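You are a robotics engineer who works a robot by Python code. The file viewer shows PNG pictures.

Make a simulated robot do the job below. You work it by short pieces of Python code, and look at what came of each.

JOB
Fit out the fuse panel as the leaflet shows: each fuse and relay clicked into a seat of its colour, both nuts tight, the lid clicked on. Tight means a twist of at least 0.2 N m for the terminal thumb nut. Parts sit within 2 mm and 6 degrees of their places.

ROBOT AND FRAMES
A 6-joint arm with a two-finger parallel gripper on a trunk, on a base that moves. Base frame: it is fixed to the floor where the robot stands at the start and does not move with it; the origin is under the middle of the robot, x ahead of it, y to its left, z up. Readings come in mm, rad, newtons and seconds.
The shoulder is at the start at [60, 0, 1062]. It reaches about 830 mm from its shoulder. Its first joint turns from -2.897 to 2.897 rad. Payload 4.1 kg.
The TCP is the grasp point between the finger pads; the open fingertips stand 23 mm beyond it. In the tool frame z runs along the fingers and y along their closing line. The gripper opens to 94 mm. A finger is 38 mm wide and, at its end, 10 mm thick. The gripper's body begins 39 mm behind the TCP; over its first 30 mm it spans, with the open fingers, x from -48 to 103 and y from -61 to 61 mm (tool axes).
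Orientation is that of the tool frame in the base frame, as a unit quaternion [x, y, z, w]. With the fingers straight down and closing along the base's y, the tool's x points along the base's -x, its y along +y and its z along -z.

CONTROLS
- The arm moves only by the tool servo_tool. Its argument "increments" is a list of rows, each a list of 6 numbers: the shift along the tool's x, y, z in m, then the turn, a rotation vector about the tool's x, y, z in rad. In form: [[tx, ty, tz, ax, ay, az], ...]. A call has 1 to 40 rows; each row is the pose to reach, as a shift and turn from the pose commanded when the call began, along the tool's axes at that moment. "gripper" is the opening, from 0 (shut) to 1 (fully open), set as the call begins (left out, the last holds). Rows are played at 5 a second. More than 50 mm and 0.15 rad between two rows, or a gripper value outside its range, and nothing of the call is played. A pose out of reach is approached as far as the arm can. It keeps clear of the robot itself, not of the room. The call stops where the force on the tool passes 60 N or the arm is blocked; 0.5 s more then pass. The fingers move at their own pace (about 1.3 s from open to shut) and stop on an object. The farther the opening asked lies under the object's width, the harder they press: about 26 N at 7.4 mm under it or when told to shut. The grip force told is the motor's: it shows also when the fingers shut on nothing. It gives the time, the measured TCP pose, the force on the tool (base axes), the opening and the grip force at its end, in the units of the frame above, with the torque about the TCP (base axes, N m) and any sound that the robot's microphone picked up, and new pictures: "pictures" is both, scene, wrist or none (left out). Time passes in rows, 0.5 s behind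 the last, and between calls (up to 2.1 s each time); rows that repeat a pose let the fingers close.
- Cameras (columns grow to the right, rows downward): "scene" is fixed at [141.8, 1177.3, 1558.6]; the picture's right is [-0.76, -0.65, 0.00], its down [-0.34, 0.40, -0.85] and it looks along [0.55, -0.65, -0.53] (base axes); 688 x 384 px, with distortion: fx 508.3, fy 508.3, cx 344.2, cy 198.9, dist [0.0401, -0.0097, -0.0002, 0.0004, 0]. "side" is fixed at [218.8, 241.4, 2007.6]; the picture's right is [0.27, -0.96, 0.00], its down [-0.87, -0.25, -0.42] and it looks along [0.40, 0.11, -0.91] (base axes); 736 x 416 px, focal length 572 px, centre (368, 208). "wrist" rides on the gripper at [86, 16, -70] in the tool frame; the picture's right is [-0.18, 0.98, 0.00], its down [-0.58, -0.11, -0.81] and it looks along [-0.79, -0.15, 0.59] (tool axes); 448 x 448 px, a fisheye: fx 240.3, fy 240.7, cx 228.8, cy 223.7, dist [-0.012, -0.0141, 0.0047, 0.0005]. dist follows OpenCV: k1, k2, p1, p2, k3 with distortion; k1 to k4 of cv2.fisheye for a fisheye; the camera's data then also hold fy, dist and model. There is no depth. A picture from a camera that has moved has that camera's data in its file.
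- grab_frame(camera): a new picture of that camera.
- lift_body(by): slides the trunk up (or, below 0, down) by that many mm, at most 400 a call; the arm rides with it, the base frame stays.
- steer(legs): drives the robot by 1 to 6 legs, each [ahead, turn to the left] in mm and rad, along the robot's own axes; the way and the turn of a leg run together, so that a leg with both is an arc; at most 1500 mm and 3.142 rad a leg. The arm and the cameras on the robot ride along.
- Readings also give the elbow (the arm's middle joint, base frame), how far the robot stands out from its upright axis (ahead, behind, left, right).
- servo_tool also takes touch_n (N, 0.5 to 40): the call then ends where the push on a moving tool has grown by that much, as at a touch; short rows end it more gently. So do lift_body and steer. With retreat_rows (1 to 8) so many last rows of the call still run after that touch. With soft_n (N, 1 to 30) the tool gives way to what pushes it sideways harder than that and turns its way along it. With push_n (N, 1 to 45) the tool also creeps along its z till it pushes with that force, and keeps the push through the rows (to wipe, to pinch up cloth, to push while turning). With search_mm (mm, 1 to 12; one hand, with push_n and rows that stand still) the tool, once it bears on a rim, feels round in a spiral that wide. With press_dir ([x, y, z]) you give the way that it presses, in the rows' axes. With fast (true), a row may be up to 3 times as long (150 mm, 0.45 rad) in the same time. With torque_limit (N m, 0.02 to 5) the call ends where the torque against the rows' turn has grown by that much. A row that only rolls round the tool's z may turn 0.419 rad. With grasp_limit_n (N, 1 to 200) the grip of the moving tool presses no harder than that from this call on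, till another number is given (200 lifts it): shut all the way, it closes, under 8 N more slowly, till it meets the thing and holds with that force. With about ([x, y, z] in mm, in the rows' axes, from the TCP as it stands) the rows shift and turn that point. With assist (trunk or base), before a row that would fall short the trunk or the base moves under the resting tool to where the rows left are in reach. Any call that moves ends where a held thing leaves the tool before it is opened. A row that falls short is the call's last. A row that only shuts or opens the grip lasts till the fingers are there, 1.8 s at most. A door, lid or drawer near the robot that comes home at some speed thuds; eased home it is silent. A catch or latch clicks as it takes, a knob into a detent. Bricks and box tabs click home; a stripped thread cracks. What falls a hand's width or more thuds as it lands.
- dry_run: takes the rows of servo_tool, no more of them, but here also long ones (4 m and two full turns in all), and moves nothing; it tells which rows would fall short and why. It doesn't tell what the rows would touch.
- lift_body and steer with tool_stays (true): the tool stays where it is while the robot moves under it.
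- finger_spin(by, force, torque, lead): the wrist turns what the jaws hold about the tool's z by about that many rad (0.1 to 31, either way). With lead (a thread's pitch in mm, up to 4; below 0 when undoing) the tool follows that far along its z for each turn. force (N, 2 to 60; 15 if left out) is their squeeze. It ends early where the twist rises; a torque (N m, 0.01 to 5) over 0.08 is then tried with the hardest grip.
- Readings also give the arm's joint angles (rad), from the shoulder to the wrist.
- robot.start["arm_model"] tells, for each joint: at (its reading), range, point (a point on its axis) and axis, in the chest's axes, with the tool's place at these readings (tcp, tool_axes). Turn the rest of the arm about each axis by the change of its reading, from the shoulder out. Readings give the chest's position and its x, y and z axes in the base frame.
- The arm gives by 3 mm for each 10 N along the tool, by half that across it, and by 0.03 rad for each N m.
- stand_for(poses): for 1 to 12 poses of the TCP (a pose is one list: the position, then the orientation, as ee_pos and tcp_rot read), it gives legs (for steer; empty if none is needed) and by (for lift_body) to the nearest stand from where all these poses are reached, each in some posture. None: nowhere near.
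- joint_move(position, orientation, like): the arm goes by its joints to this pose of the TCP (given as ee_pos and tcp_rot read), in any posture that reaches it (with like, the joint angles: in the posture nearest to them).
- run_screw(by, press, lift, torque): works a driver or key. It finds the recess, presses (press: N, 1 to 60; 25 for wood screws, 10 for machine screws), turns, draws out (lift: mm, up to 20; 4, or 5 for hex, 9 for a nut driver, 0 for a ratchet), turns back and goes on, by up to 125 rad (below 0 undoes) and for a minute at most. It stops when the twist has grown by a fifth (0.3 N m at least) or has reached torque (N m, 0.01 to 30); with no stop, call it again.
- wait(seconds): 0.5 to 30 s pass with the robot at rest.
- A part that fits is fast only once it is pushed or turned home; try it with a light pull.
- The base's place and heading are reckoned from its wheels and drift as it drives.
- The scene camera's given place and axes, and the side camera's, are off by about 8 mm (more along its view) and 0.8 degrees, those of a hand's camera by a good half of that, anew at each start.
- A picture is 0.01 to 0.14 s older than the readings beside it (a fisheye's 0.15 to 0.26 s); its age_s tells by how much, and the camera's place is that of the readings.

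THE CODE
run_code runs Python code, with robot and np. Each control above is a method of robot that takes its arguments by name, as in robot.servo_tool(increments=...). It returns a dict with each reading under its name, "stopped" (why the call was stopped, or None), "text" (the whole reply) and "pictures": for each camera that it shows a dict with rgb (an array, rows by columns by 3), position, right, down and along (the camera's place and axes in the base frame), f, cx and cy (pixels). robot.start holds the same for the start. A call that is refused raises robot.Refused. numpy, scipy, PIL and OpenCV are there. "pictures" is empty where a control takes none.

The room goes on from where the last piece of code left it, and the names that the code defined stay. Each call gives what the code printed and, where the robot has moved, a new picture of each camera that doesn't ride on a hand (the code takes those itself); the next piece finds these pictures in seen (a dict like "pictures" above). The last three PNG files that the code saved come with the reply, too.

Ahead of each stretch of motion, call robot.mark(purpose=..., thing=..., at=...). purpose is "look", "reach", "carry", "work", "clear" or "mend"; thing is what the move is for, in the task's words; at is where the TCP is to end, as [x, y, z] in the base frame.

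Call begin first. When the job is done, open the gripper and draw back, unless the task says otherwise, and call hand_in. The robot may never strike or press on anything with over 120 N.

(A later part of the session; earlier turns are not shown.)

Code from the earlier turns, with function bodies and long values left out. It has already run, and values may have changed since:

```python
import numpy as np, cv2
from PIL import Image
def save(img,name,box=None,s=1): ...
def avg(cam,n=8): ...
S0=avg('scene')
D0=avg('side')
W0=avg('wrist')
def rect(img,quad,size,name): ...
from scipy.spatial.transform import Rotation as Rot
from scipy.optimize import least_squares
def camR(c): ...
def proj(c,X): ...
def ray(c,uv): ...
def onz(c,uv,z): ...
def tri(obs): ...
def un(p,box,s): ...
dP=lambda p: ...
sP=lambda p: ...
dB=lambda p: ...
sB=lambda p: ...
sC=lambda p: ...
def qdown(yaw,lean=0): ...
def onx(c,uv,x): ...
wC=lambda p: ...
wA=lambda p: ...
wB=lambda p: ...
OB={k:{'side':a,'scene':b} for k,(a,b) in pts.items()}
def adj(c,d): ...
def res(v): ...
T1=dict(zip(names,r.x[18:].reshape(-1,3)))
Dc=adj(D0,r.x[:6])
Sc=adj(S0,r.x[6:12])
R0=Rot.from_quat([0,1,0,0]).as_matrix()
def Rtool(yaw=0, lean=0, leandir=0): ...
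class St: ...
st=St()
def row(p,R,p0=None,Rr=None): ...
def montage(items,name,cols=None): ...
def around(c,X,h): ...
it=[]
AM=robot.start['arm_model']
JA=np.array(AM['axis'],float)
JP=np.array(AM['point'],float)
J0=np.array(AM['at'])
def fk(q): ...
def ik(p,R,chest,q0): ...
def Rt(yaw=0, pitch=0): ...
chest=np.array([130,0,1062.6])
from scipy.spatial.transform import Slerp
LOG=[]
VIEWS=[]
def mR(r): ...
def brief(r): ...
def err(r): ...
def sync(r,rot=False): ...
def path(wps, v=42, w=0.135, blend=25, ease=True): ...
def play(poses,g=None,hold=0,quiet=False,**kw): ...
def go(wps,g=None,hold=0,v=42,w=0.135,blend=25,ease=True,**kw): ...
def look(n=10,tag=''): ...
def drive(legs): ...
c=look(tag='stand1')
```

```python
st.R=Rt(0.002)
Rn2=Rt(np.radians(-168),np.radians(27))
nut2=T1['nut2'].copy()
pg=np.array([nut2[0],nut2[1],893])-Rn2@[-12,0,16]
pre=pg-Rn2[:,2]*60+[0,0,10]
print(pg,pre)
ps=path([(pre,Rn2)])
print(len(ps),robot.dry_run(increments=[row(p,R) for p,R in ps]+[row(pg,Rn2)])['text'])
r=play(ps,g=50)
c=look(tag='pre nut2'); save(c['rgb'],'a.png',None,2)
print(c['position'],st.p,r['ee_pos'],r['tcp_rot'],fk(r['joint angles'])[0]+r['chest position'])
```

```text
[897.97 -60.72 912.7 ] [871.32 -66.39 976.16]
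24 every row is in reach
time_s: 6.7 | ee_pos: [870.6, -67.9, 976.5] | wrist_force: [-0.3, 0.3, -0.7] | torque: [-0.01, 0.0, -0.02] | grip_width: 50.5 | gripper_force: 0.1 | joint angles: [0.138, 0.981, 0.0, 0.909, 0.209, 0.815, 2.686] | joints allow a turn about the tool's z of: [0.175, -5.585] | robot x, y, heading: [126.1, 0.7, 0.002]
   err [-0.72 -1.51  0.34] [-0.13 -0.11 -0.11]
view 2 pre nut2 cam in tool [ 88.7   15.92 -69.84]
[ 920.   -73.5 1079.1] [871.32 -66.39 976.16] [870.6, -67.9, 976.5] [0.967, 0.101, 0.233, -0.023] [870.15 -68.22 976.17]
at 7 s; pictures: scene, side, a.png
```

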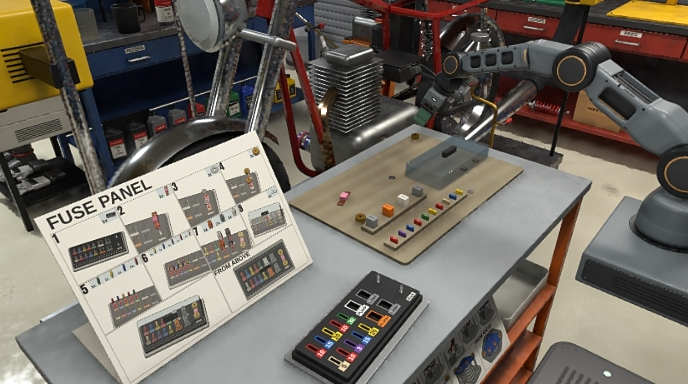

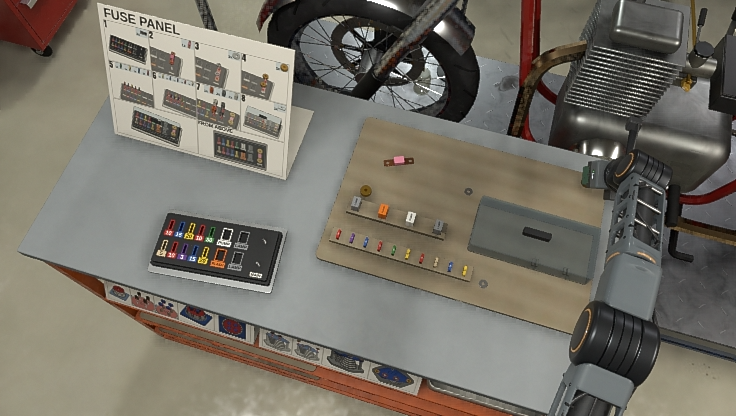

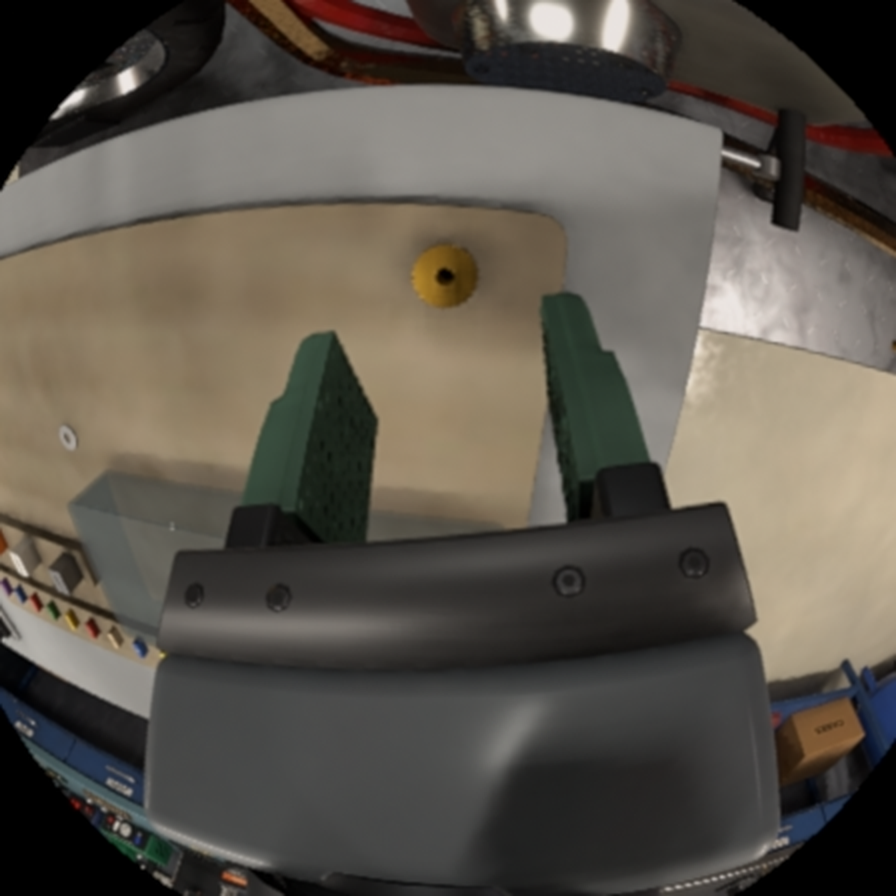

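```python
save(VIEWS[2]['rgb'],'a.png',(130,100,340,290),6)
save(VIEWS[1]['rgb'],'b.png',(240,50,448,230),6)
for c in VIEWS:
    print(c['tR'].T@(c['position']-c['tp']), (camR(c)@c['tR']).round(4).tolist())
c=VIEWS[2]
for X in ([19,25.2,23],[19,-25.2,23],[-19,25.2,23],[-19,-25.2,23]):
    print(X,proj(c,c['tp']+c['tR']@X))
print(onz(c,(222.3,137.6),897))
```

```text
[ 86.8  18.  -68.7] [[-0.184, 0.9829, 0.0007], [-0.5814, -0.1083, -0.8064], [-0.7925, -0.1488, 0.5914]]
[ 85.67  15.97 -72.  ] [[-0.1857, 0.9826, 0.0018], [-0.5827, -0.1087, -0.8054], [-0.7912, -0.1506, 0.5928]]
[ 88.7   15.92 -69.84] [[-0.1846, 0.9828, 0.0016], [-0.5815, -0.1079, -0.8064], [-0.7923, -0.1498, 0.5914]]
[19, 25.2, 23] [[275.42 149.16]]
[19, -25.2, 23] [[174.41 164.26]]
[-19, 25.2, 23] [[278.35 201.17]]
[-19, -25.2, 23] [[195.6  210.98]]
[898.3  -54.34 897.  ]
at 7 s; pictures: a.png, b.png
```

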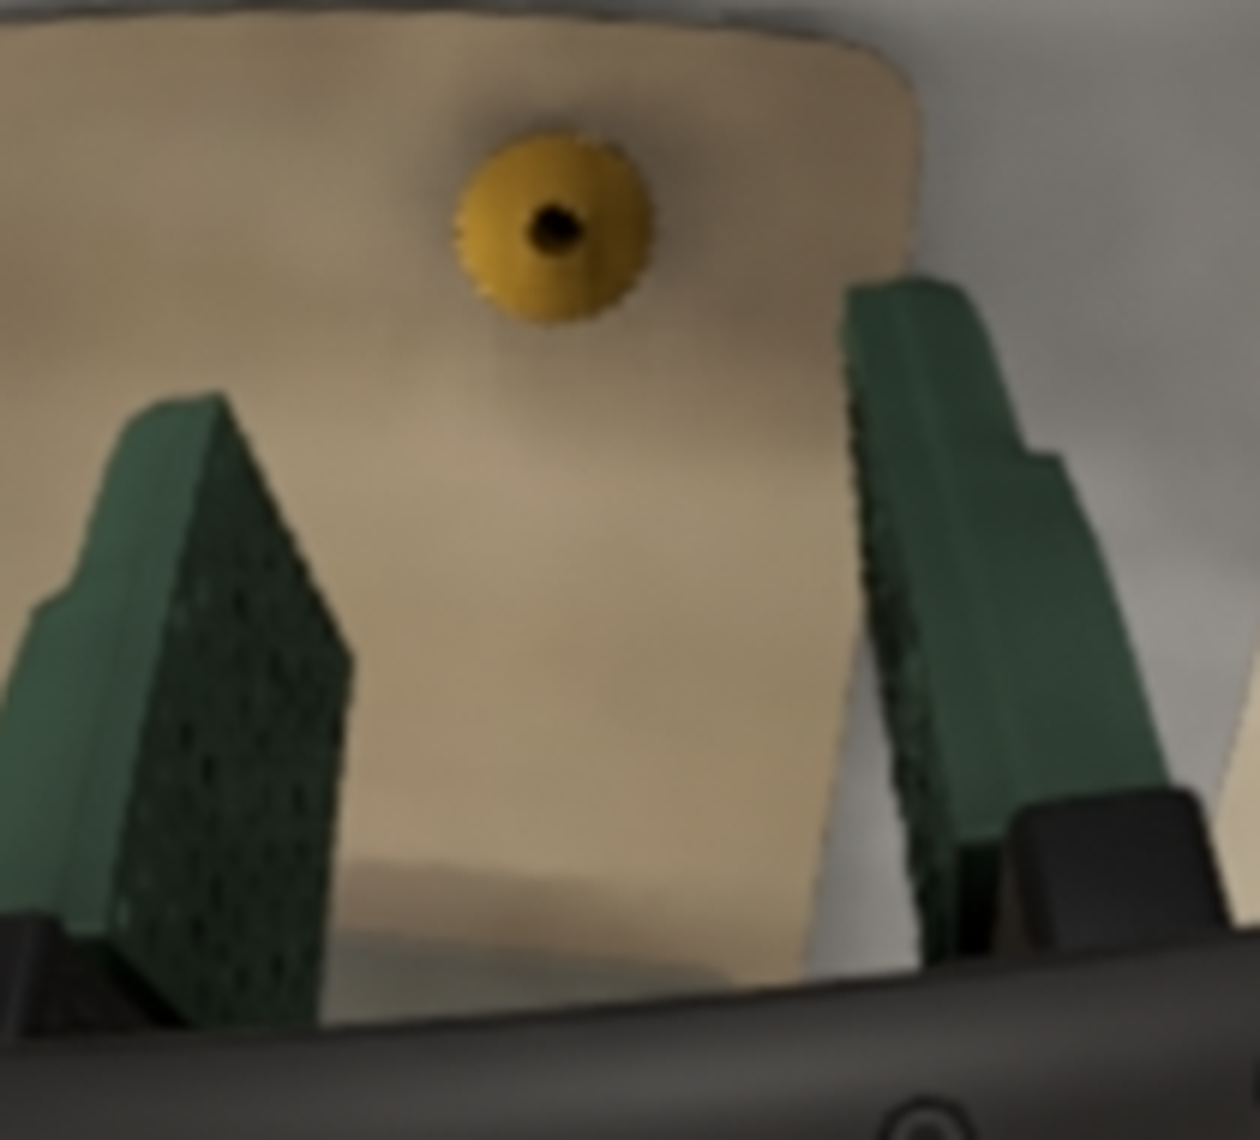

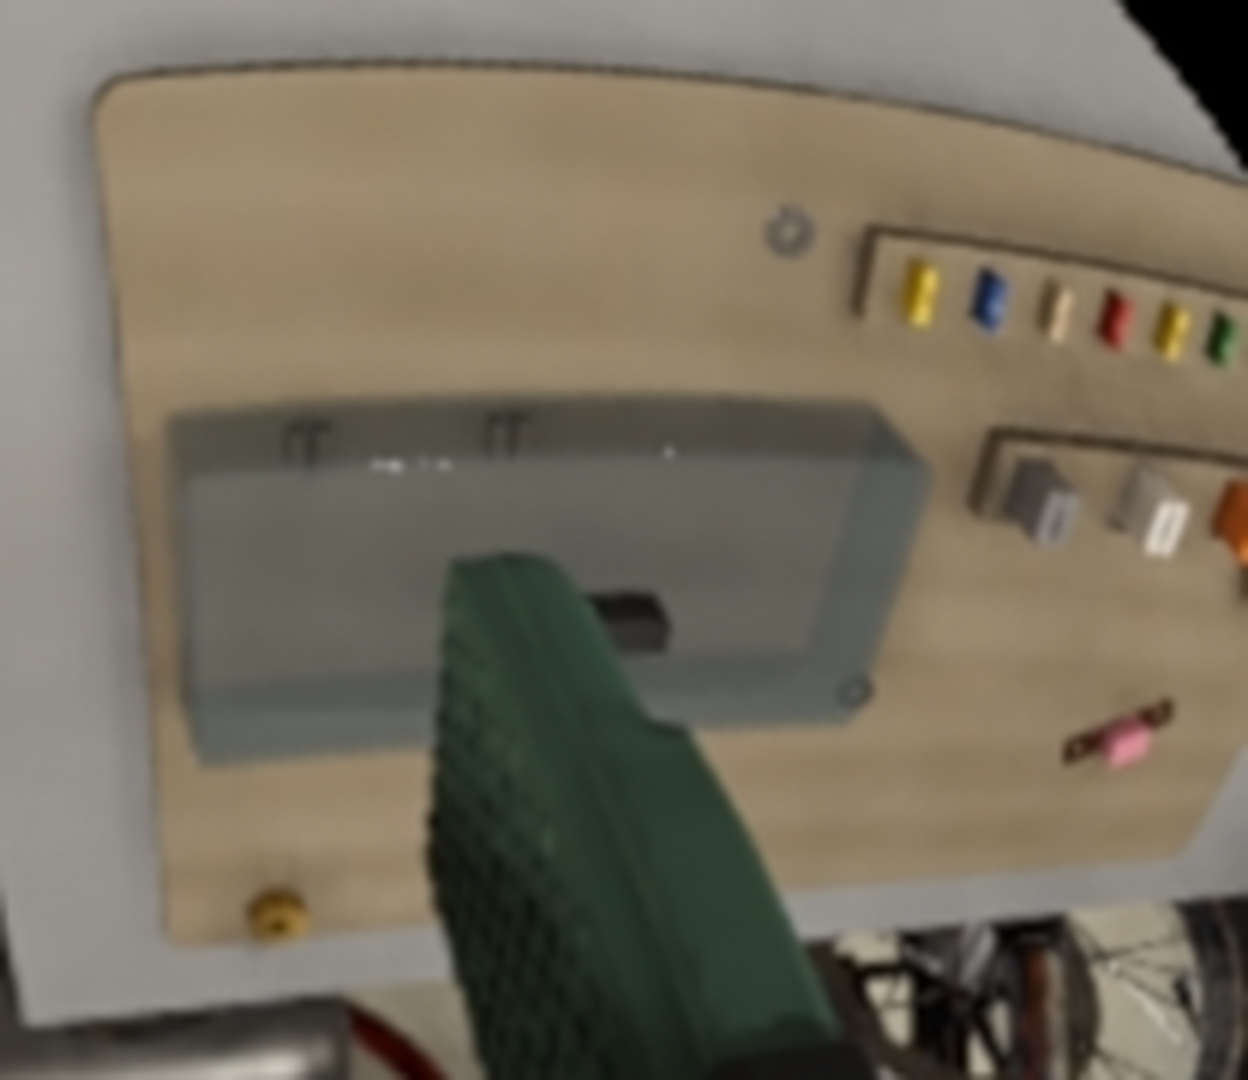

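```python
def zoom(c,box,s,gamma=1.0,marks=None):
    a=np.clip(np.asarray(c['rgb'],float),0,255); a=255*(a/255)**gamma
    im=Image.fromarray(a.astype(np.uint8)).crop(box); im=im.resize((int(im.width*s),int(im.height*s)),Image.BICUBIC)
    if marks is not None:
        from PIL import ImageDraw
        d=ImageDraw.Draw(im)
        for u,v in marks:
            x=(u-box[0]+.5)*s-.5; y=(v-box[1]+.5)*s-.5; d.ellipse([x-2,y-2,x+2,y+2],fill=(255,0,255))
    return im
def sheet(ims,name,cols=None):
    cols=cols or len(ims); w=max(i.width for i in ims); h=max(i.height for i in ims); rows=-(-len(ims)//cols)
    M=Image.new('RGB',(w*cols,h*rows))
    for i,im in enumerate(ims): M.paste(im,((i%cols)*w,(i//cols)*h))
    M.save(name)
zoom(VIEWS[2],(0,200,110,340),8,.8).save('a.png')
sheet([zoom(VIEWS[1],(100,160,180,280),8,.7),zoom(VIEWS[1],(295,130,375,250),8,.7)],'b.png')
zoom(VIEWS[2],(330,40,410,120),8,.8).save('c.png')
```

```text
at 7 s; pictures: a.png, b.png, c.png
```

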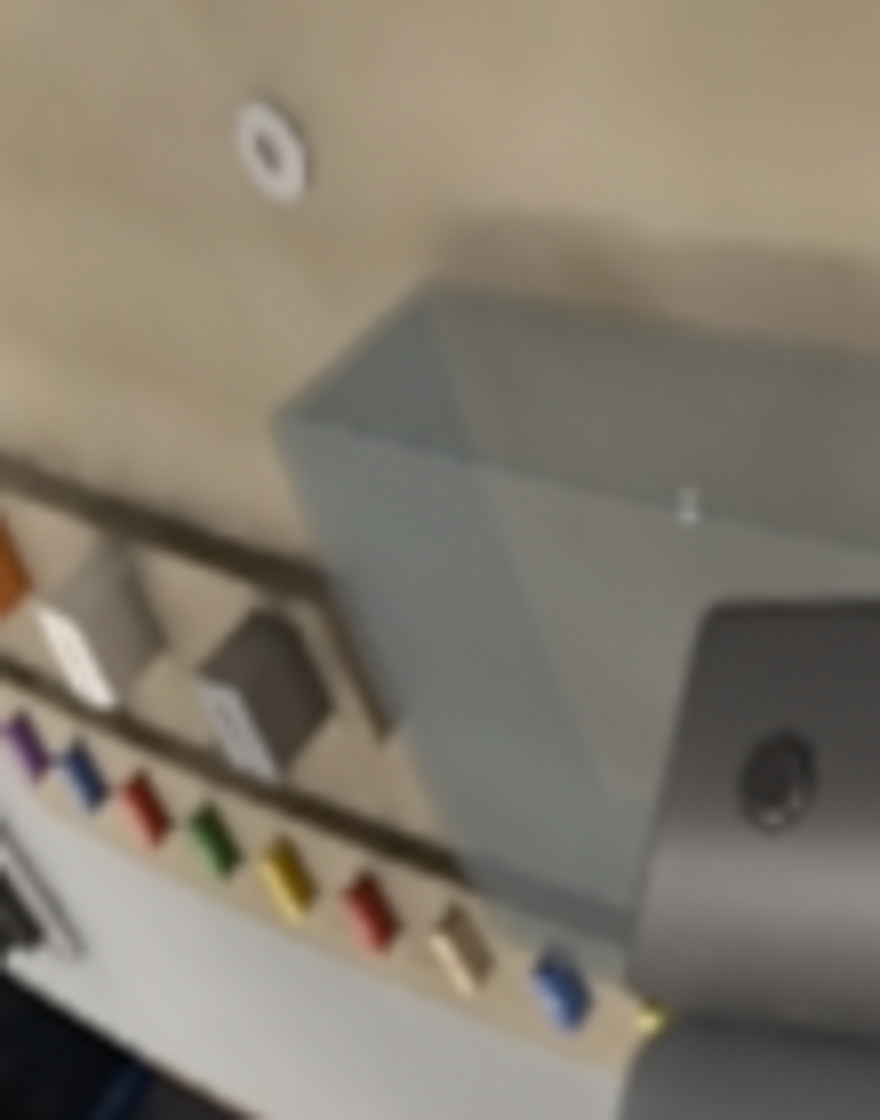

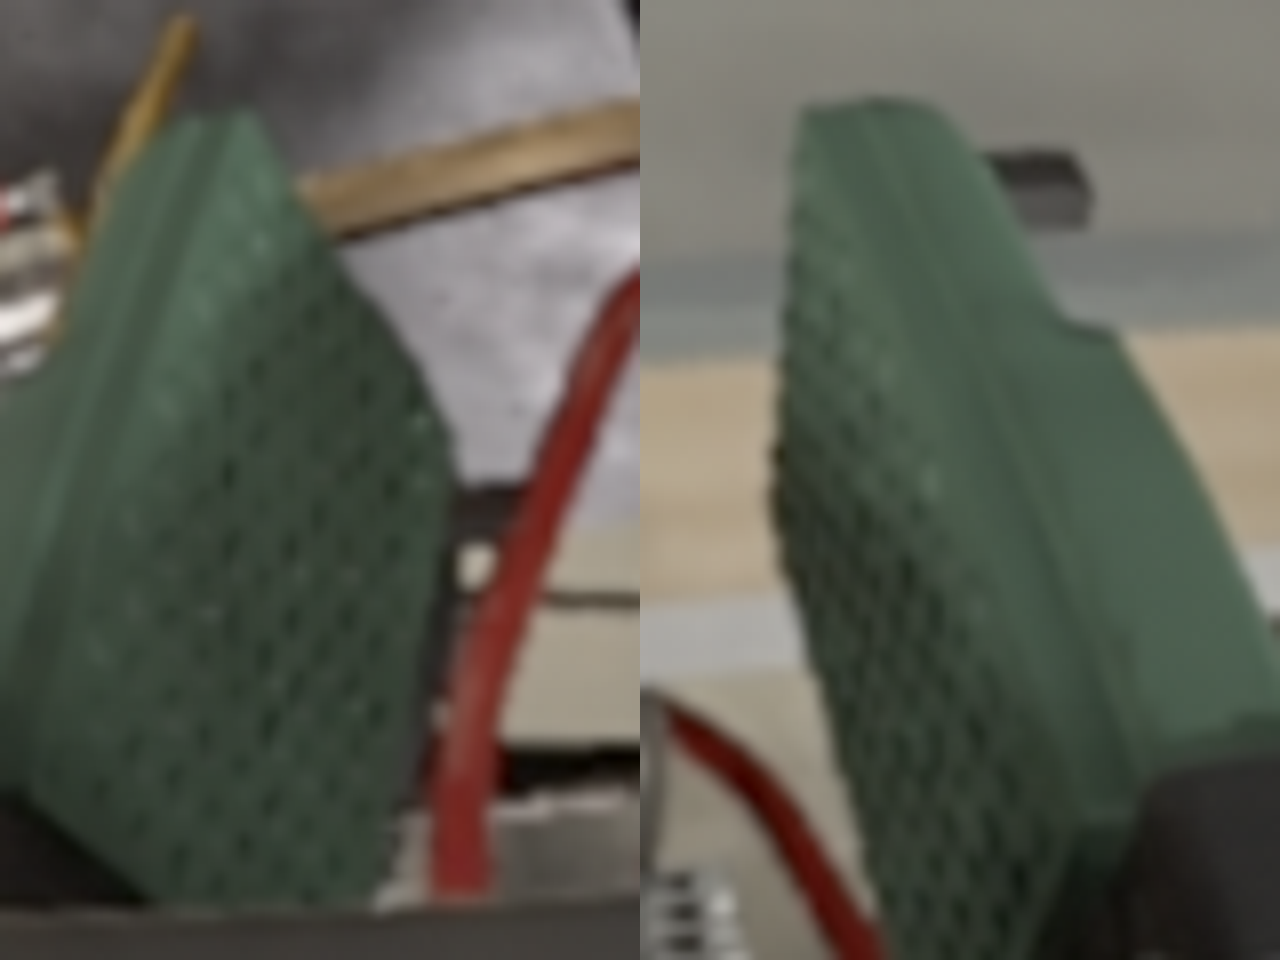

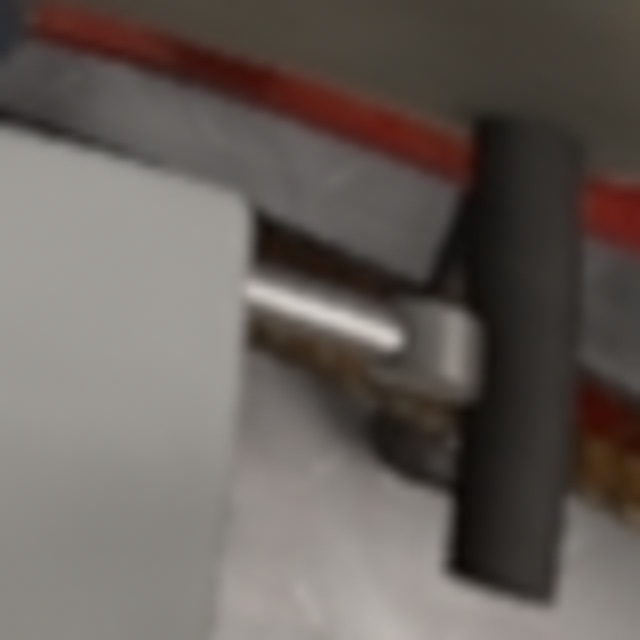

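```python
for n in OB:
    if 'wrist' in OB[n]: OB[n][0]=OB[n].pop('wrist')
def add(v,box,s,d,off=(0,0)):
    for n,p in d.items(): OB.setdefault(n,{})[v]=un((p[0]-off[0],p[1]-off[1]),box,s)
add(1,(240,50),6,{'wash2':(790,231),'wash1':(854,691),'nut2':(279,922),'main':(1128,748),'r4':(1058,518),'r3':(1166,527),'F9':(926,297),'tablec':(22,1028)})
add(2,(130,100),6,{'nut2':(556,228)})
add(2,(0,200),8,{'wash1':(271,152),'r4':(238,730),'r3':(77,657)})
add(2,(330,40),8,{'tablec':(254,200)})
FO=[(50.3,1,-1,un((222,392),(130,100),6),.4),(50.3,-1,-1,un((354,658),(130,100),6),.5),(50.3,1,1,un((846,288),(130,100),6),.4),
    (94.2,1,-1,un((252,108),(100,160),8),.4),(94.2,-1,-1,un((460,460),(100,160),8),.8),(94.2,1,1,un((803-640,105),(295,130),8),.4),(94.2,-1,1,un((768-640,505),(295,130),8),.8)]
HE0p=np.array([86.3,16.2,-70.]); HE0R=camR({'right':[-0.1847,0.9828,0.001],'down':[-0.5818,-0.1083,-0.806],'along':[-0.792,-0.1497,0.5918]})
def wcam(p,R,he):
    c={k:W0[k] for k in ('f','fy','cx','cy','dist','model')}
    c['position']=p+R@(HE0p+he[:3]); M=HE0R@Rot.from_rotvec(he[3:6]).as_matrix().T@R.T; c['right'],c['down'],c['along']=M; return c
W0['q']=robot.start['joint angles']
STAND={0:(np.array([-0.5,0,1062.5]),0.0),1:(np.array([126.7,-0.8,1062.8]),0.0013)}
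def vpose(c):
    o,h=STAND[c['stand']]; Rh=Rot.from_euler('z',h).as_matrix(); p,R=fk(c['q']); return o+Rh@p+[0,0,c.get('dz',0)],Rh@R
GRP=[['b10','b15','b20','b10b','b30','f5','f10','f3','f15','f20'],['wash1','wash2'],['nut1','nut2'],['r1','r2','r3','r4'],['F0','F9'],['tablec','tablef']]
def BA(ref,X0,sv=0.4,sr=0.08,ss=(3,0.4),show=True):
    names=[n for n in OB if len(OB[n])>=2]; vs=sorted({k for n in names for k in OB[n] if not isinstance(k,str)}); stands=sorted({VIEWS[v]['stand'] for v in vs})
    base={v:vpose(VIEWS[v]) for v in vs}; nv=len(vs); ns=len(stands); o1=21; o2=o1+3*ns; o3=o2+6*nv
    def cams(x):
        cs={'side':adj(D0,x[6:12]),'scene':adj(S0,x[12:18])}
        for i,v in enumerate(vs):
            p,R=base[v]; s=x[o1+3*stands.index(VIEWS[v]['stand']):][:3]; o=STAND[VIEWS[v]['stand']][0]; Rs=Rot.from_euler('z',s[2]).as_matrix(); d=x[o2+6*i:o2+6*i+6]
            cs[v]=wcam(o+Rs@(p-o)+[s[0],s[1],0]+d[:3],Rot.from_rotvec(d[3:]).as_matrix()@Rs@R,x[:6])
        return cs
    by={}
    for j,n in enumerate(names):
        for k,uv in OB[n].items(): by.setdefault(k,[]).append((j,uv))
    by={k:(np.array([a for a,b in l]),np.array([b for a,b in l])) for k,l in by.items()}
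    def res(x):
        cs=cams(x); X=x[o3:].reshape(-1,3); r=[]
        for k,(j,uv) in by.items(): r.append(((proj(cs[k],X[j])-uv)/(0.35 if isinstance(k,str) else 0.3)).ravel())
        c0=wcam(np.zeros(3),np.eye(3),x[:6])
        for g,sx,sy,uv,s in FO: r.append((proj(c0,[sx*(19+x[18]),sy*(g/2+x[19]),23+x[20]])[0]-uv)/s)
        r+=[x[:3]/3,x[3:6]/np.radians(.4),x[6:9]/6,x[9:12]/np.radians(.55),x[12:15]/6,x[15:18]/np.radians(.55),x[18:21]/[1,.5,.7]]
        for i,s in enumerate(stands): r.append(x[o1+3*i:o1+3*i+3]/(np.array([.01,.01,1e-5]) if s==ref else np.array([ss[0],ss[0],np.radians(ss[1])])))
        d=x[o2:o3].reshape(-1,6); r+=[(d[:,:3]/sv).ravel(),(d[:,3:]/np.radians(sr)).ravel()]
        for g in GRP:
            z=np.array([X[names.index(n),2] for n in g if n in names]); 
            if len(z)>1: r.append((z-z.mean())/.3)
        return np.concatenate(r)
    x0=np.r_[np.zeros(o3),np.concatenate([X0[n] for n in names])]
    r=least_squares(res,x0,x_scale='jac',loss='soft_l1',f_scale=2,max_nfev=25); x=r.x
    sd=np.sqrt(np.diag(np.linalg.inv(r.jac.T@r.jac)))
    X=dict(zip(names,x[o3:].reshape(-1,3))); SD=dict(zip(names,sd[o3:].reshape(-1,3))); cs=cams(x)
    if show:
        print('cost',r.cost,len(r.fun)); print('he',x[:3],np.degrees(x[3:6]),'sd',sd[:3],np.degrees(sd[3:6]),'finger',x[18:21]); print('stands',x[o1:o2].reshape(-1,3)*[1,1,57.3]); print('views',vs,'\n',x[o2:o3].reshape(-1,6)*[1,1,1,57.3,57.3,57.3])
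        for n in names:
            for k,uv in OB[n].items():
                e=proj(cs[k],X[n])[0]-uv
                if np.abs(e).max()>0.9: print('  resid',n,k,e)
    return X,SD,cs,x
T2,SD,CS,xb=BA(1,T1); HE=xb[:6]
for n in ['nut2','wash1','wash2','main','tablef','tablec','r4']: print(n,T2[n],SD[n])
print('tool now',vpose(VIEWS[2])[0],st.p)
```

```text
cost 32.39505924905029 255
he [1.08 1.84 0.65] [-0.64 -0.47  0.19] sd [0.75 0.25 0.94] [0.08 0.12 0.1 ] finger [-0.81  0.67 -0.09]
stands [[ 2.17  1.   -0.09]
 [-0.   -0.    0.  ]]
views [0, 1, 2] 
 [[ 0.04  0.02  0.   -0.03 -0.01 -0.01]
 [ 0.09  0.06 -0.06  0.03 -0.    0.01]
 [-0.1  -0.13  0.01 -0.    0.02  0.04]]
nut2 [896.86 -58.69 899.97] [0.56 0.46 1.45]
wash1 [808.47 185.98 887.74] [0.8  0.89 1.32]
wash2 [611.33 115.05 887.76] [0.76 0.85 1.35]
main [839.13 350.89 898.45] [1.25 1.17 1.61]
tablef [ 398.48 -160.27  876.22] [1.13 1.26 1.78]
tablec [ 975.35 -173.15  876.36] [0.85 0.82 1.76]
r4 [699.71 231.11 919.24] [0.87 0.94 1.3 ]
tool now [870.44 -67.85 977.27] [871.32 -66.39 976.16]
at 7 s; pictures: none, as the robot has not moved
```

```python
st.p=vpose(VIEWS[2])[0].copy()
pg=np.array([896.9,-58.7,889.0])-Rn2@[-13.5,0,25.3]
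print(pg)
robot.mark(purpose='reach',thing='far terminal thumb nut',at=list(pg))
r=go([(pg+[-3,0,18],Rn2),(pg,Rn2)],g=40,v=25,blend=10)
c=look(tag='at nut2'); zoom(c,(130,100,340,290),5).save('a.png')
p,R=vpose(c); print(p,np.degrees(Rot.from_matrix(R@Rn2.T).as_rotvec()))
```

```text
[897.43 -58.59 917.67]
time_s: 8.3 | ee_pos: [897.3, -58.4, 918.6] | wrist_force: [-1.0, 1.1, 0.2] | torque: [0.07, 0.04, -0.01] | grip_width: 40.6 | gripper_force: 0.2 | joint angles: [0.119, 1.204, 0.0, 0.663, 0.195, 0.831, 2.716] | joints allow a turn about the tool's z of: [0.175, -5.585] | robot x, y, heading: [126.1, 0.7, 0.002]
   err [-0.13  0.19  0.93] [-0.06  0.01  0.03]
view 3 at nut2 cam in tool [ 87.13  15.46 -69.3 ]
[898.56 -59.44 919.75] [-0.16 -0.18 -0.09]
at 8 s; pictures: scene, side, a.png
```

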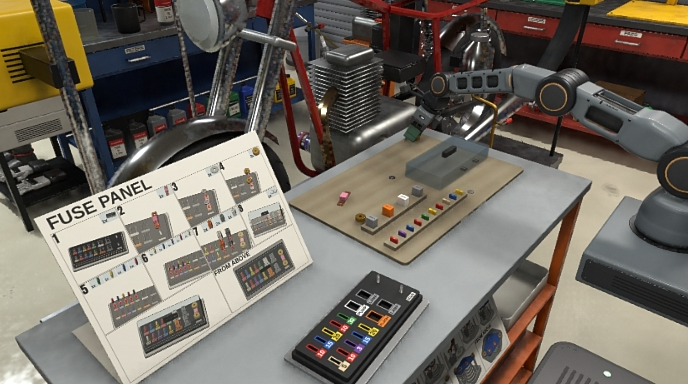

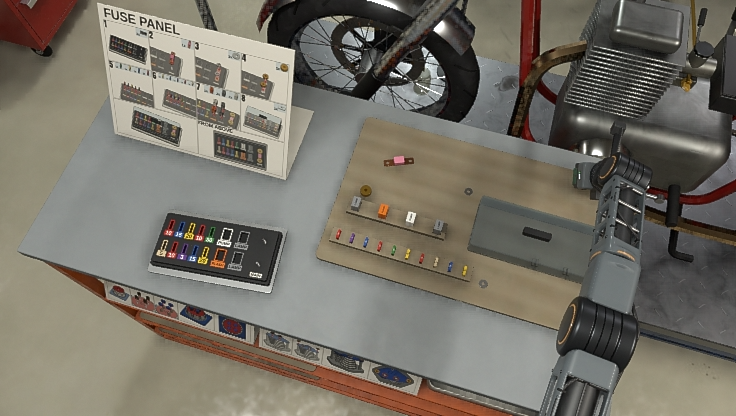

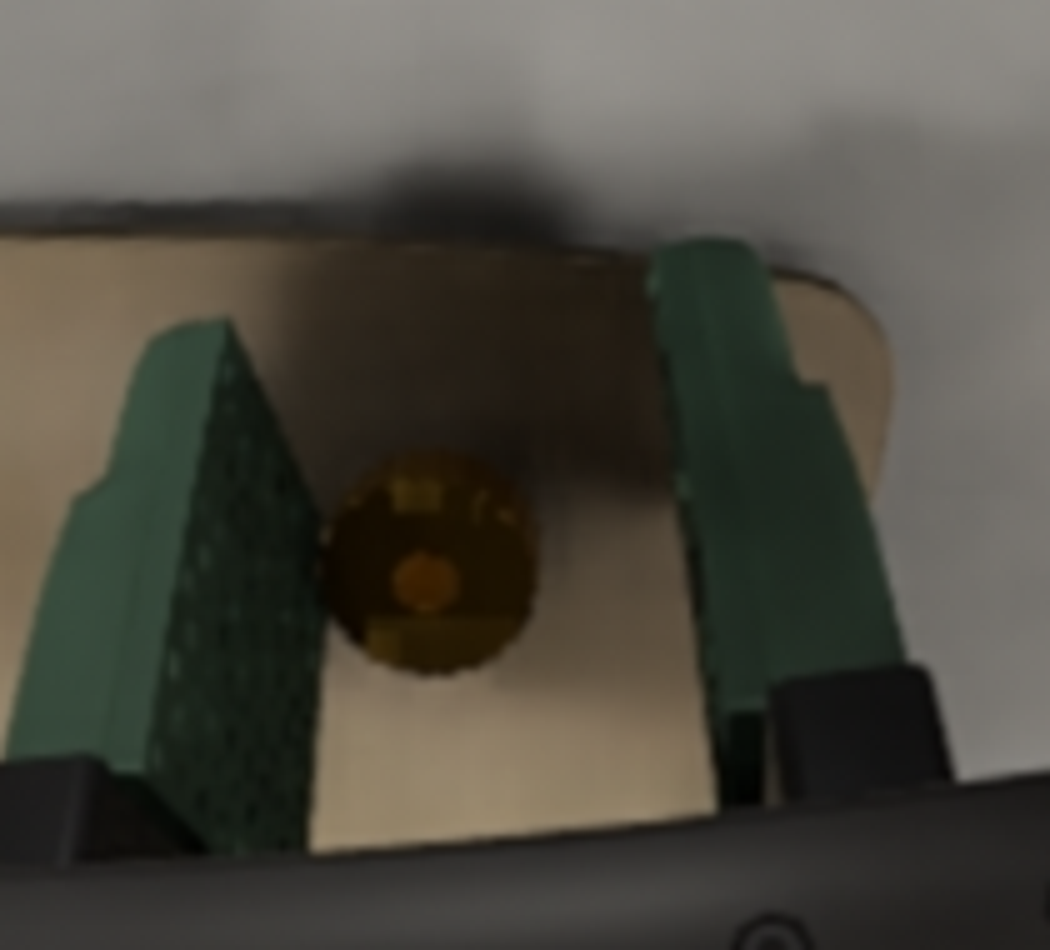

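```python
add(3,(130,100),5,{'nut2':(425,582)})
T2,SD,CS,xb=BA(1,T2); HE=xb[:6]
print(T2['nut2'],SD['nut2'])
p,R=vpose(VIEWS[3]); print('in tool',R.T@(T2['nut2']-p))
for u in [(322,560),(540,560),(430,676)]: print(np.linalg.norm(onz(CS[3],un(u,(130,100),5),T2['nut2'][2])-T2['nut2']))
```

```text
cost 83.77535532972662 263
he [1.64 1.87 0.33] [-0.62 -0.53  0.12] sd [0.76 0.26 0.96] [0.09 0.14 0.11] finger [-0.68  0.83 -0.08]
stands [[ 2.68  0.95 -0.05]
 [-0.   -0.    0.  ]]
views [0, 1, 2, 3] 
 [[ 0.04  0.02 -0.01 -0.02 -0.   -0.01]
 [ 0.03  0.23 -0.06  0.07  0.01  0.07]
 [-4.46  0.73  0.63  0.06  0.06  0.03]
 [ 1.72 -4.71 -0.54 -0.01 -0.01  0.  ]]
[892.64 -57.86 904.21] [1.18 0.62 1.46]
in tool [-11.94  -2.82  11.33]
11.691113729658369
12.652208452889298
11.956058983375861
at 8 s; pictures: none, as the robot has not moved
```

```python
c=look(tag='at nut2 b'); print(c['age_s'],VIEWS[3]['age_s'],VIEWS[2]['age_s'])
sheet([zoom(VIEWS[3],(170,160,280,260),7,.5),zoom(c,(170,160,280,260),7,.5)],'a.png')
sheet([zoom(VIEWS[3],(0,0,448,448),2,.8)],'b.png')
print(np.abs(c['rgb']-VIEWS[3]['rgb']).mean(),c['position'],VIEWS[3]['position'])
```

```text
view 4 at nut2 b cam in tool [ 87.13  15.46 -69.3 ]
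0.212 0.212 0.208
0.63787967 [ 945.7  -63.8 1019.9] [ 945.7  -63.8 1019.9]
at 8 s; pictures: a.png, b.png
```

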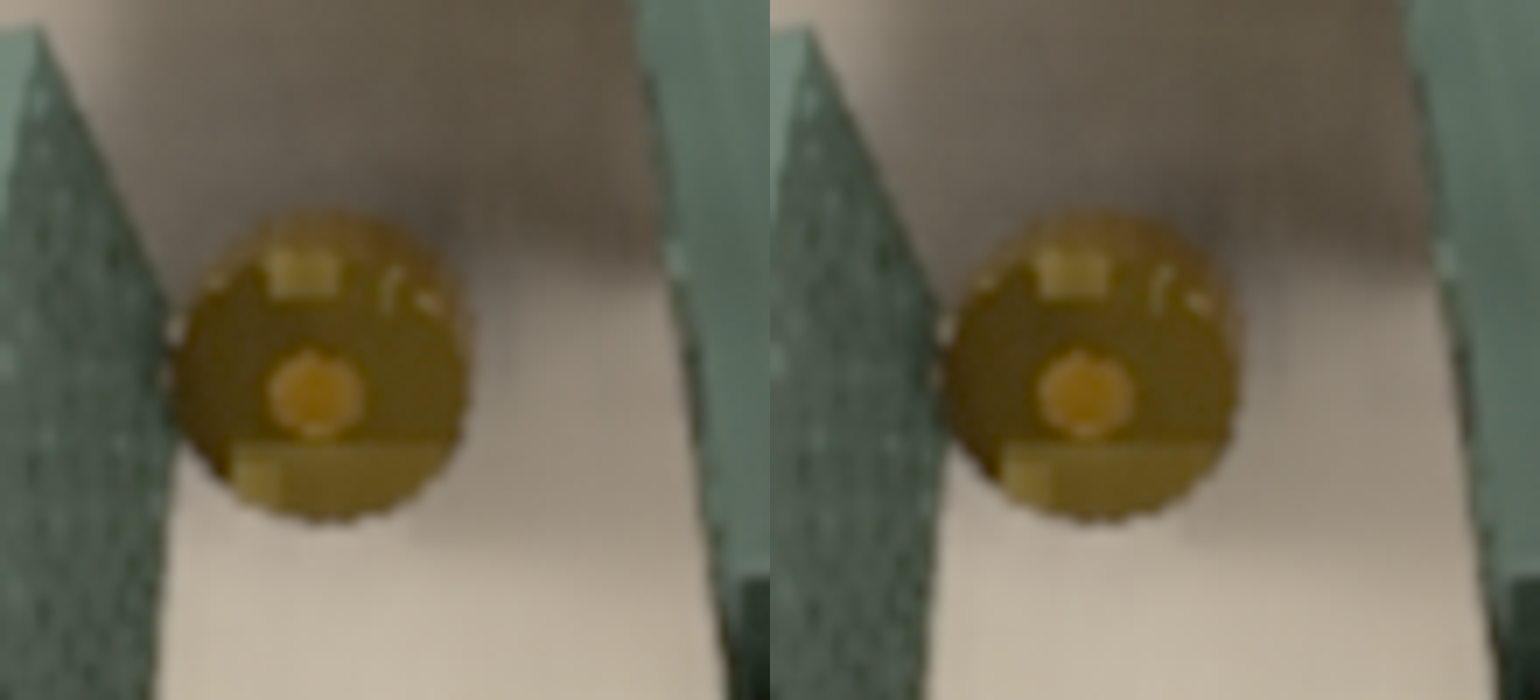

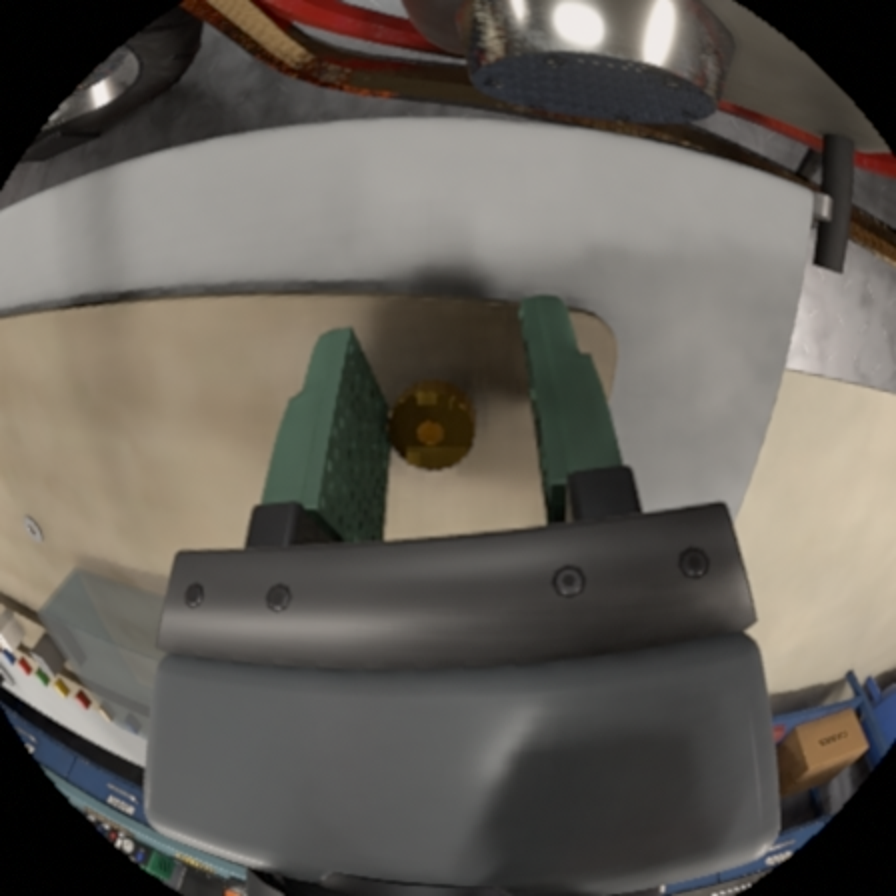

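```python
def ortho(c,img,ctr,z,half,s,ang=0,gamma=1.0):
    # top view: image up = direction ang (base x if 0), image right = its right; s px per mm
    hx,hy=half if hasattr(half,'__len__') else (half,half)
    a=(np.arange(int(2*hx*s))+.5)/s-hx; b=(np.arange(int(2*hy*s))+.5)/s-hy
    A,B=np.meshgrid(a,b); up=np.array([np.cos(ang),np.sin(ang)]); rt=np.array([np.sin(ang),-np.cos(ang)])
    X=np.stack([ctr[0]+A*rt[0]-B*up[0],ctr[1]+A*rt[1]-B*up[1],np.full_like(A,z)],-1)
    uv=proj(c,X.reshape(-1,3)).reshape(*A.shape,2).astype(np.float32)
    o=cv2.remap(np.asarray(img,np.float32),uv[...,0],uv[...,1],cv2.INTER_CUBIC)
    return 255*(np.clip(o,0,255)/255)**gamma
def toim(o,s=None,step=10):
    o=np.clip(o,0,255).astype(np.uint8).copy()
    if s:
        h,w=o.shape[:2]
        for i in np.arange(-50,51)*step*s:
            for j in np.arange(-50,51)*step*s:
                x,y=int(round(w/2+i-.5)),int(round(h/2+j-.5))
                if 0<=x<w and 0<=y<h: cv2.circle(o,(x,y),3 if i==0 and j==0 else 1,(0,255,255),-1)
    return Image.fromarray(o)
OB['nut2'].pop(3)
T2,SD,CS,xb=BA(1,T2,show=False); HE=xb[:6]
ims=[]
for z in (886,900):
  for v in (2,3):
    cc=wcam(*vpose(VIEWS[v]),HE); ims.append(toim(ortho(cc,VIEWS[v]['rgb'],(897,-59),z,55,6,gamma=.6),6))
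sheet(ims,'a.png',2)
print(proj(wcam(*vpose(VIEWS[3]),HE),T2['wash1']))
zoom(VIEWS[3],(0,240,60,300),8).save('b.png')
```

```text
[[ 16.87 263.09]]
at 8 s; pictures: a.png, b.png
```

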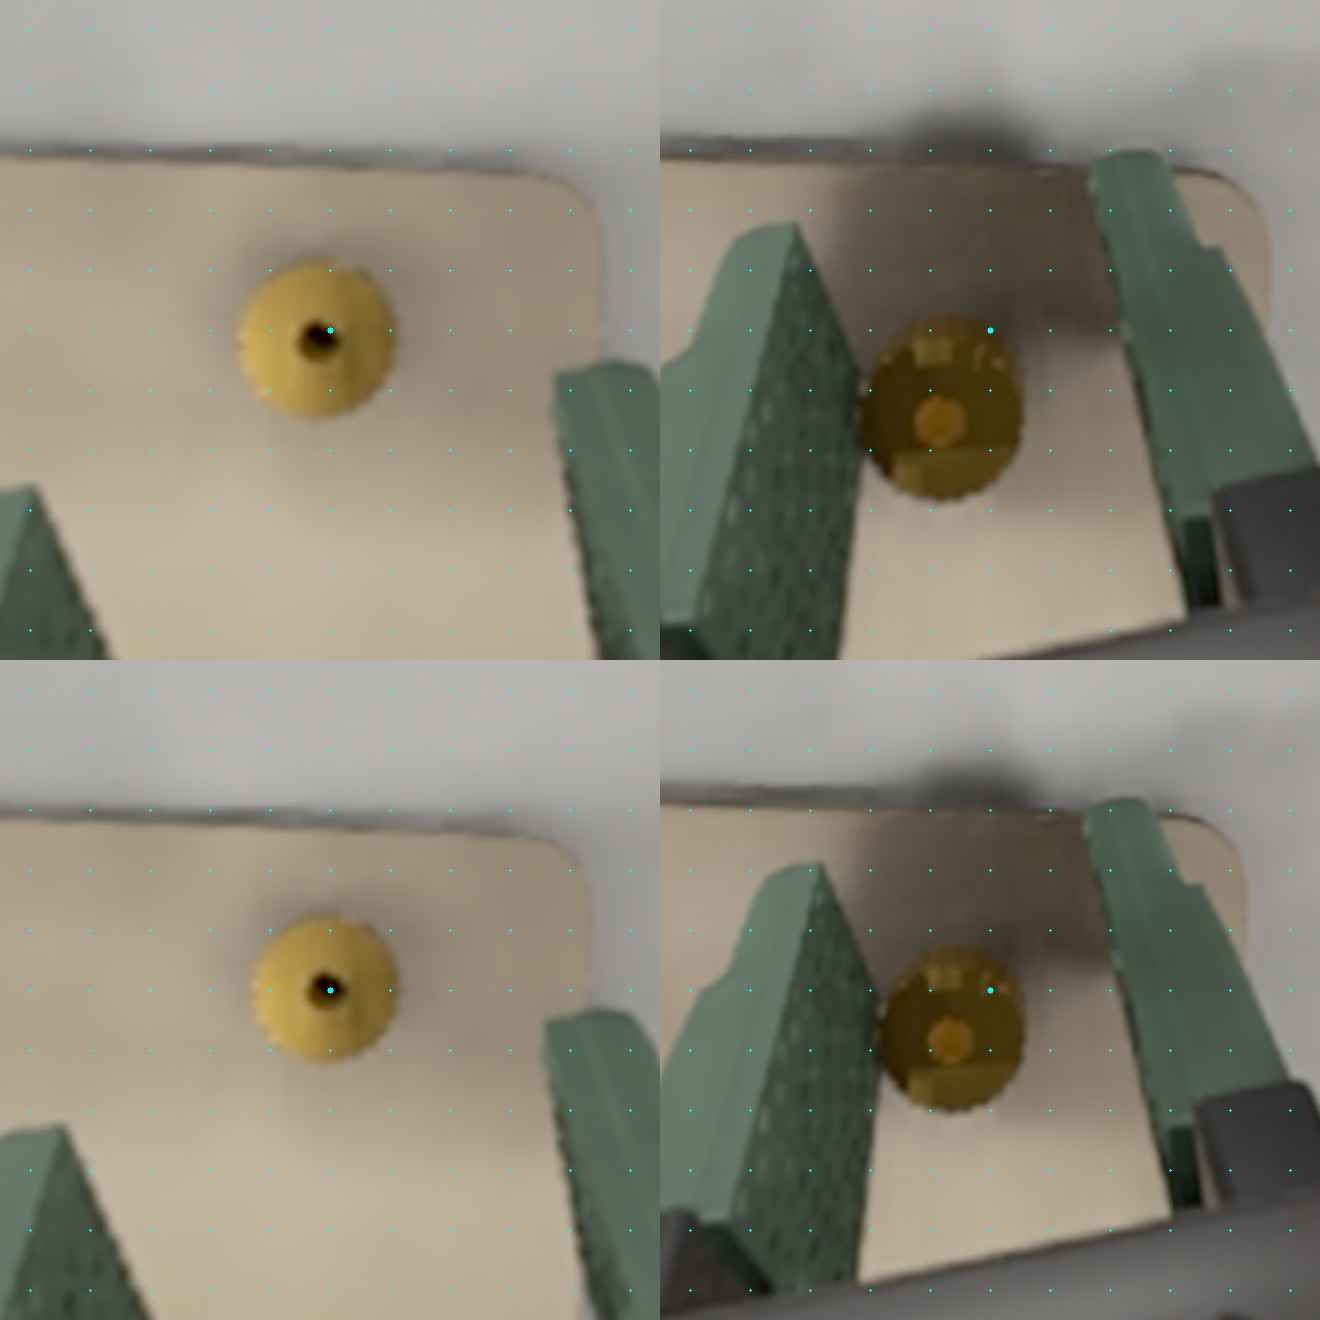

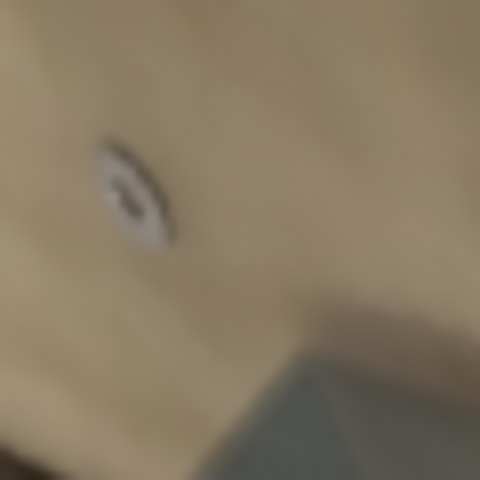

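```python
S1=avg('scene',4); D1=avg('side',4)
sheet([zoom(S0,(395,110,440,155),14),zoom(S1,(395,110,440,155),14),zoom(D0,(565,155,610,200),14),zoom(D1,(565,155,610,200),14)],'a.png',2)
for r in LOG: print(r['chest position'],r['chest axes'],r['trunk travel left (down, up)'],r['robot x, y, heading'],r['elbow'])
cc=wcam(*vpose(VIEWS[3]),HE); print(cc['position'],VIEWS[3]['position'],wcam(*vpose(VIEWS[2]),HE)['position'])
```

```text
scene noise 0.6247649025430362
side noise 0.6113742064789074
[127.3, -1.9, 1064.1] [[1.0, 0.001, -0.0005], [-0.001, 1.0, 0.0], [0.0005, 0.0, 1.0]] [-492.0, 98.0] [126.3, 0.7, 0.002] [218.0, -13.5, 1376.7]
[126.5, -0.2, 1061.7] [[1.0, 0.001, 0.0], [-0.001, 1.0, 0.0], [0.0, 0.0, 1.0]] [-492.0, 98.0] [126.1, 0.7, 0.002] [461.6, -39.6, 1208.1]
[126.6, -0.1, 1061.7] [[1.0, 0.0011, 0.0], [-0.0011, 1.0, -0.0001], [0.0, 0.0001, 1.0]] [-492.0, 98.0] [126.1, 0.7, 0.002] [487.4, -37.8, 1137.9]
[ 947.32  -67.25 1021.39] [ 945.7  -63.8 1019.9] [ 919.51  -75.62 1078.77]
at 8 s; pictures: a.png
```

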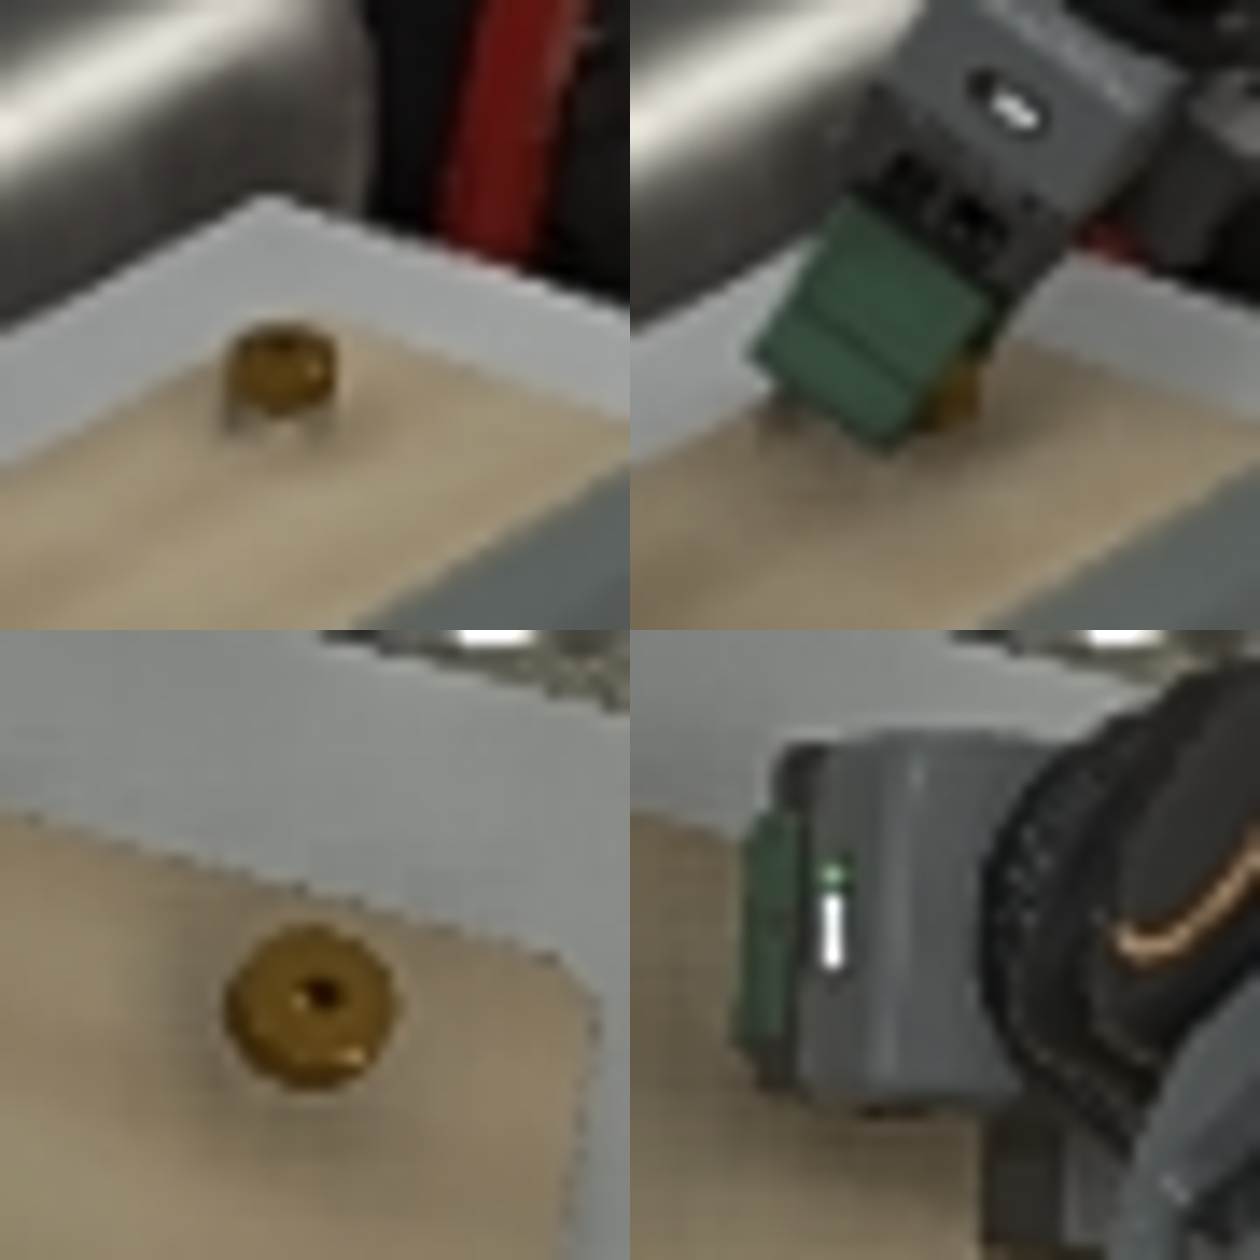

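```python
st.p=vpose(VIEWS[3])[0].copy()
pg=np.array([889.0,-52.7,889.0])-Rn2@[-13.5,0,25.3]
robot.mark(purpose='reach',thing='far terminal thumb nut',at=list(pg))
r=go([(pg,Rn2)],v=15)
c=look(4,tag='at nut2 c'); a=zoom(c,(170,130,290,260),5,.6)
r=play([(st.p,st.R)],g=0)
c=look(4,tag='grip nut2'); sheet([a,zoom(c,(170,130,290,260),5,.6)],'a.png')
```

```text
time_s: 9.2 | ee_pos: [888.4, -53.2, 918.3] | wrist_force: [1.6, -1.7, 6.0] | torque: [0.05, 0.03, 0.01] | grip_width: 40.0 | gripper_force: 0.1 | joint angles: [0.11, 1.141, 0.0, 0.787, 0.202, 0.768, 2.712] | joints allow a turn about the tool's z of: [0.175, -5.585] | robot x, y, heading: [126.1, 0.7, 0.001]
   err [-1.13 -0.61  0.63] [ 0.04 -0.34 -0.19]
view 5 at nut2 c cam in tool [ 88.44  14.79 -69.87]
time_s: 10.1 | ee_pos: [888.1, -49.6, 917.7] | wrist_force: [-1.0, 2.9, 5.5] | mean force: [0.22, 0.31, 6.22] | torque: [0.07, 0.06, -0.03] | grip_width: 23.4 | gripper_force: 26.2 | joint angles: [0.108, 1.134, 0.0, 0.801, 0.208, 0.761, 2.71] | joints allow a turn about the tool's z of: [0.175, -5.585] | robot x, y, heading: [126.0, 0.7, 0.002]
   err [-1.43  2.99  0.03] [ 0.04 -0.34 -0.19]
view 6 grip nut2 cam in tool [ 86.66  16.5  -68.77]
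at 10 s; pictures: scene, side, a.png
```

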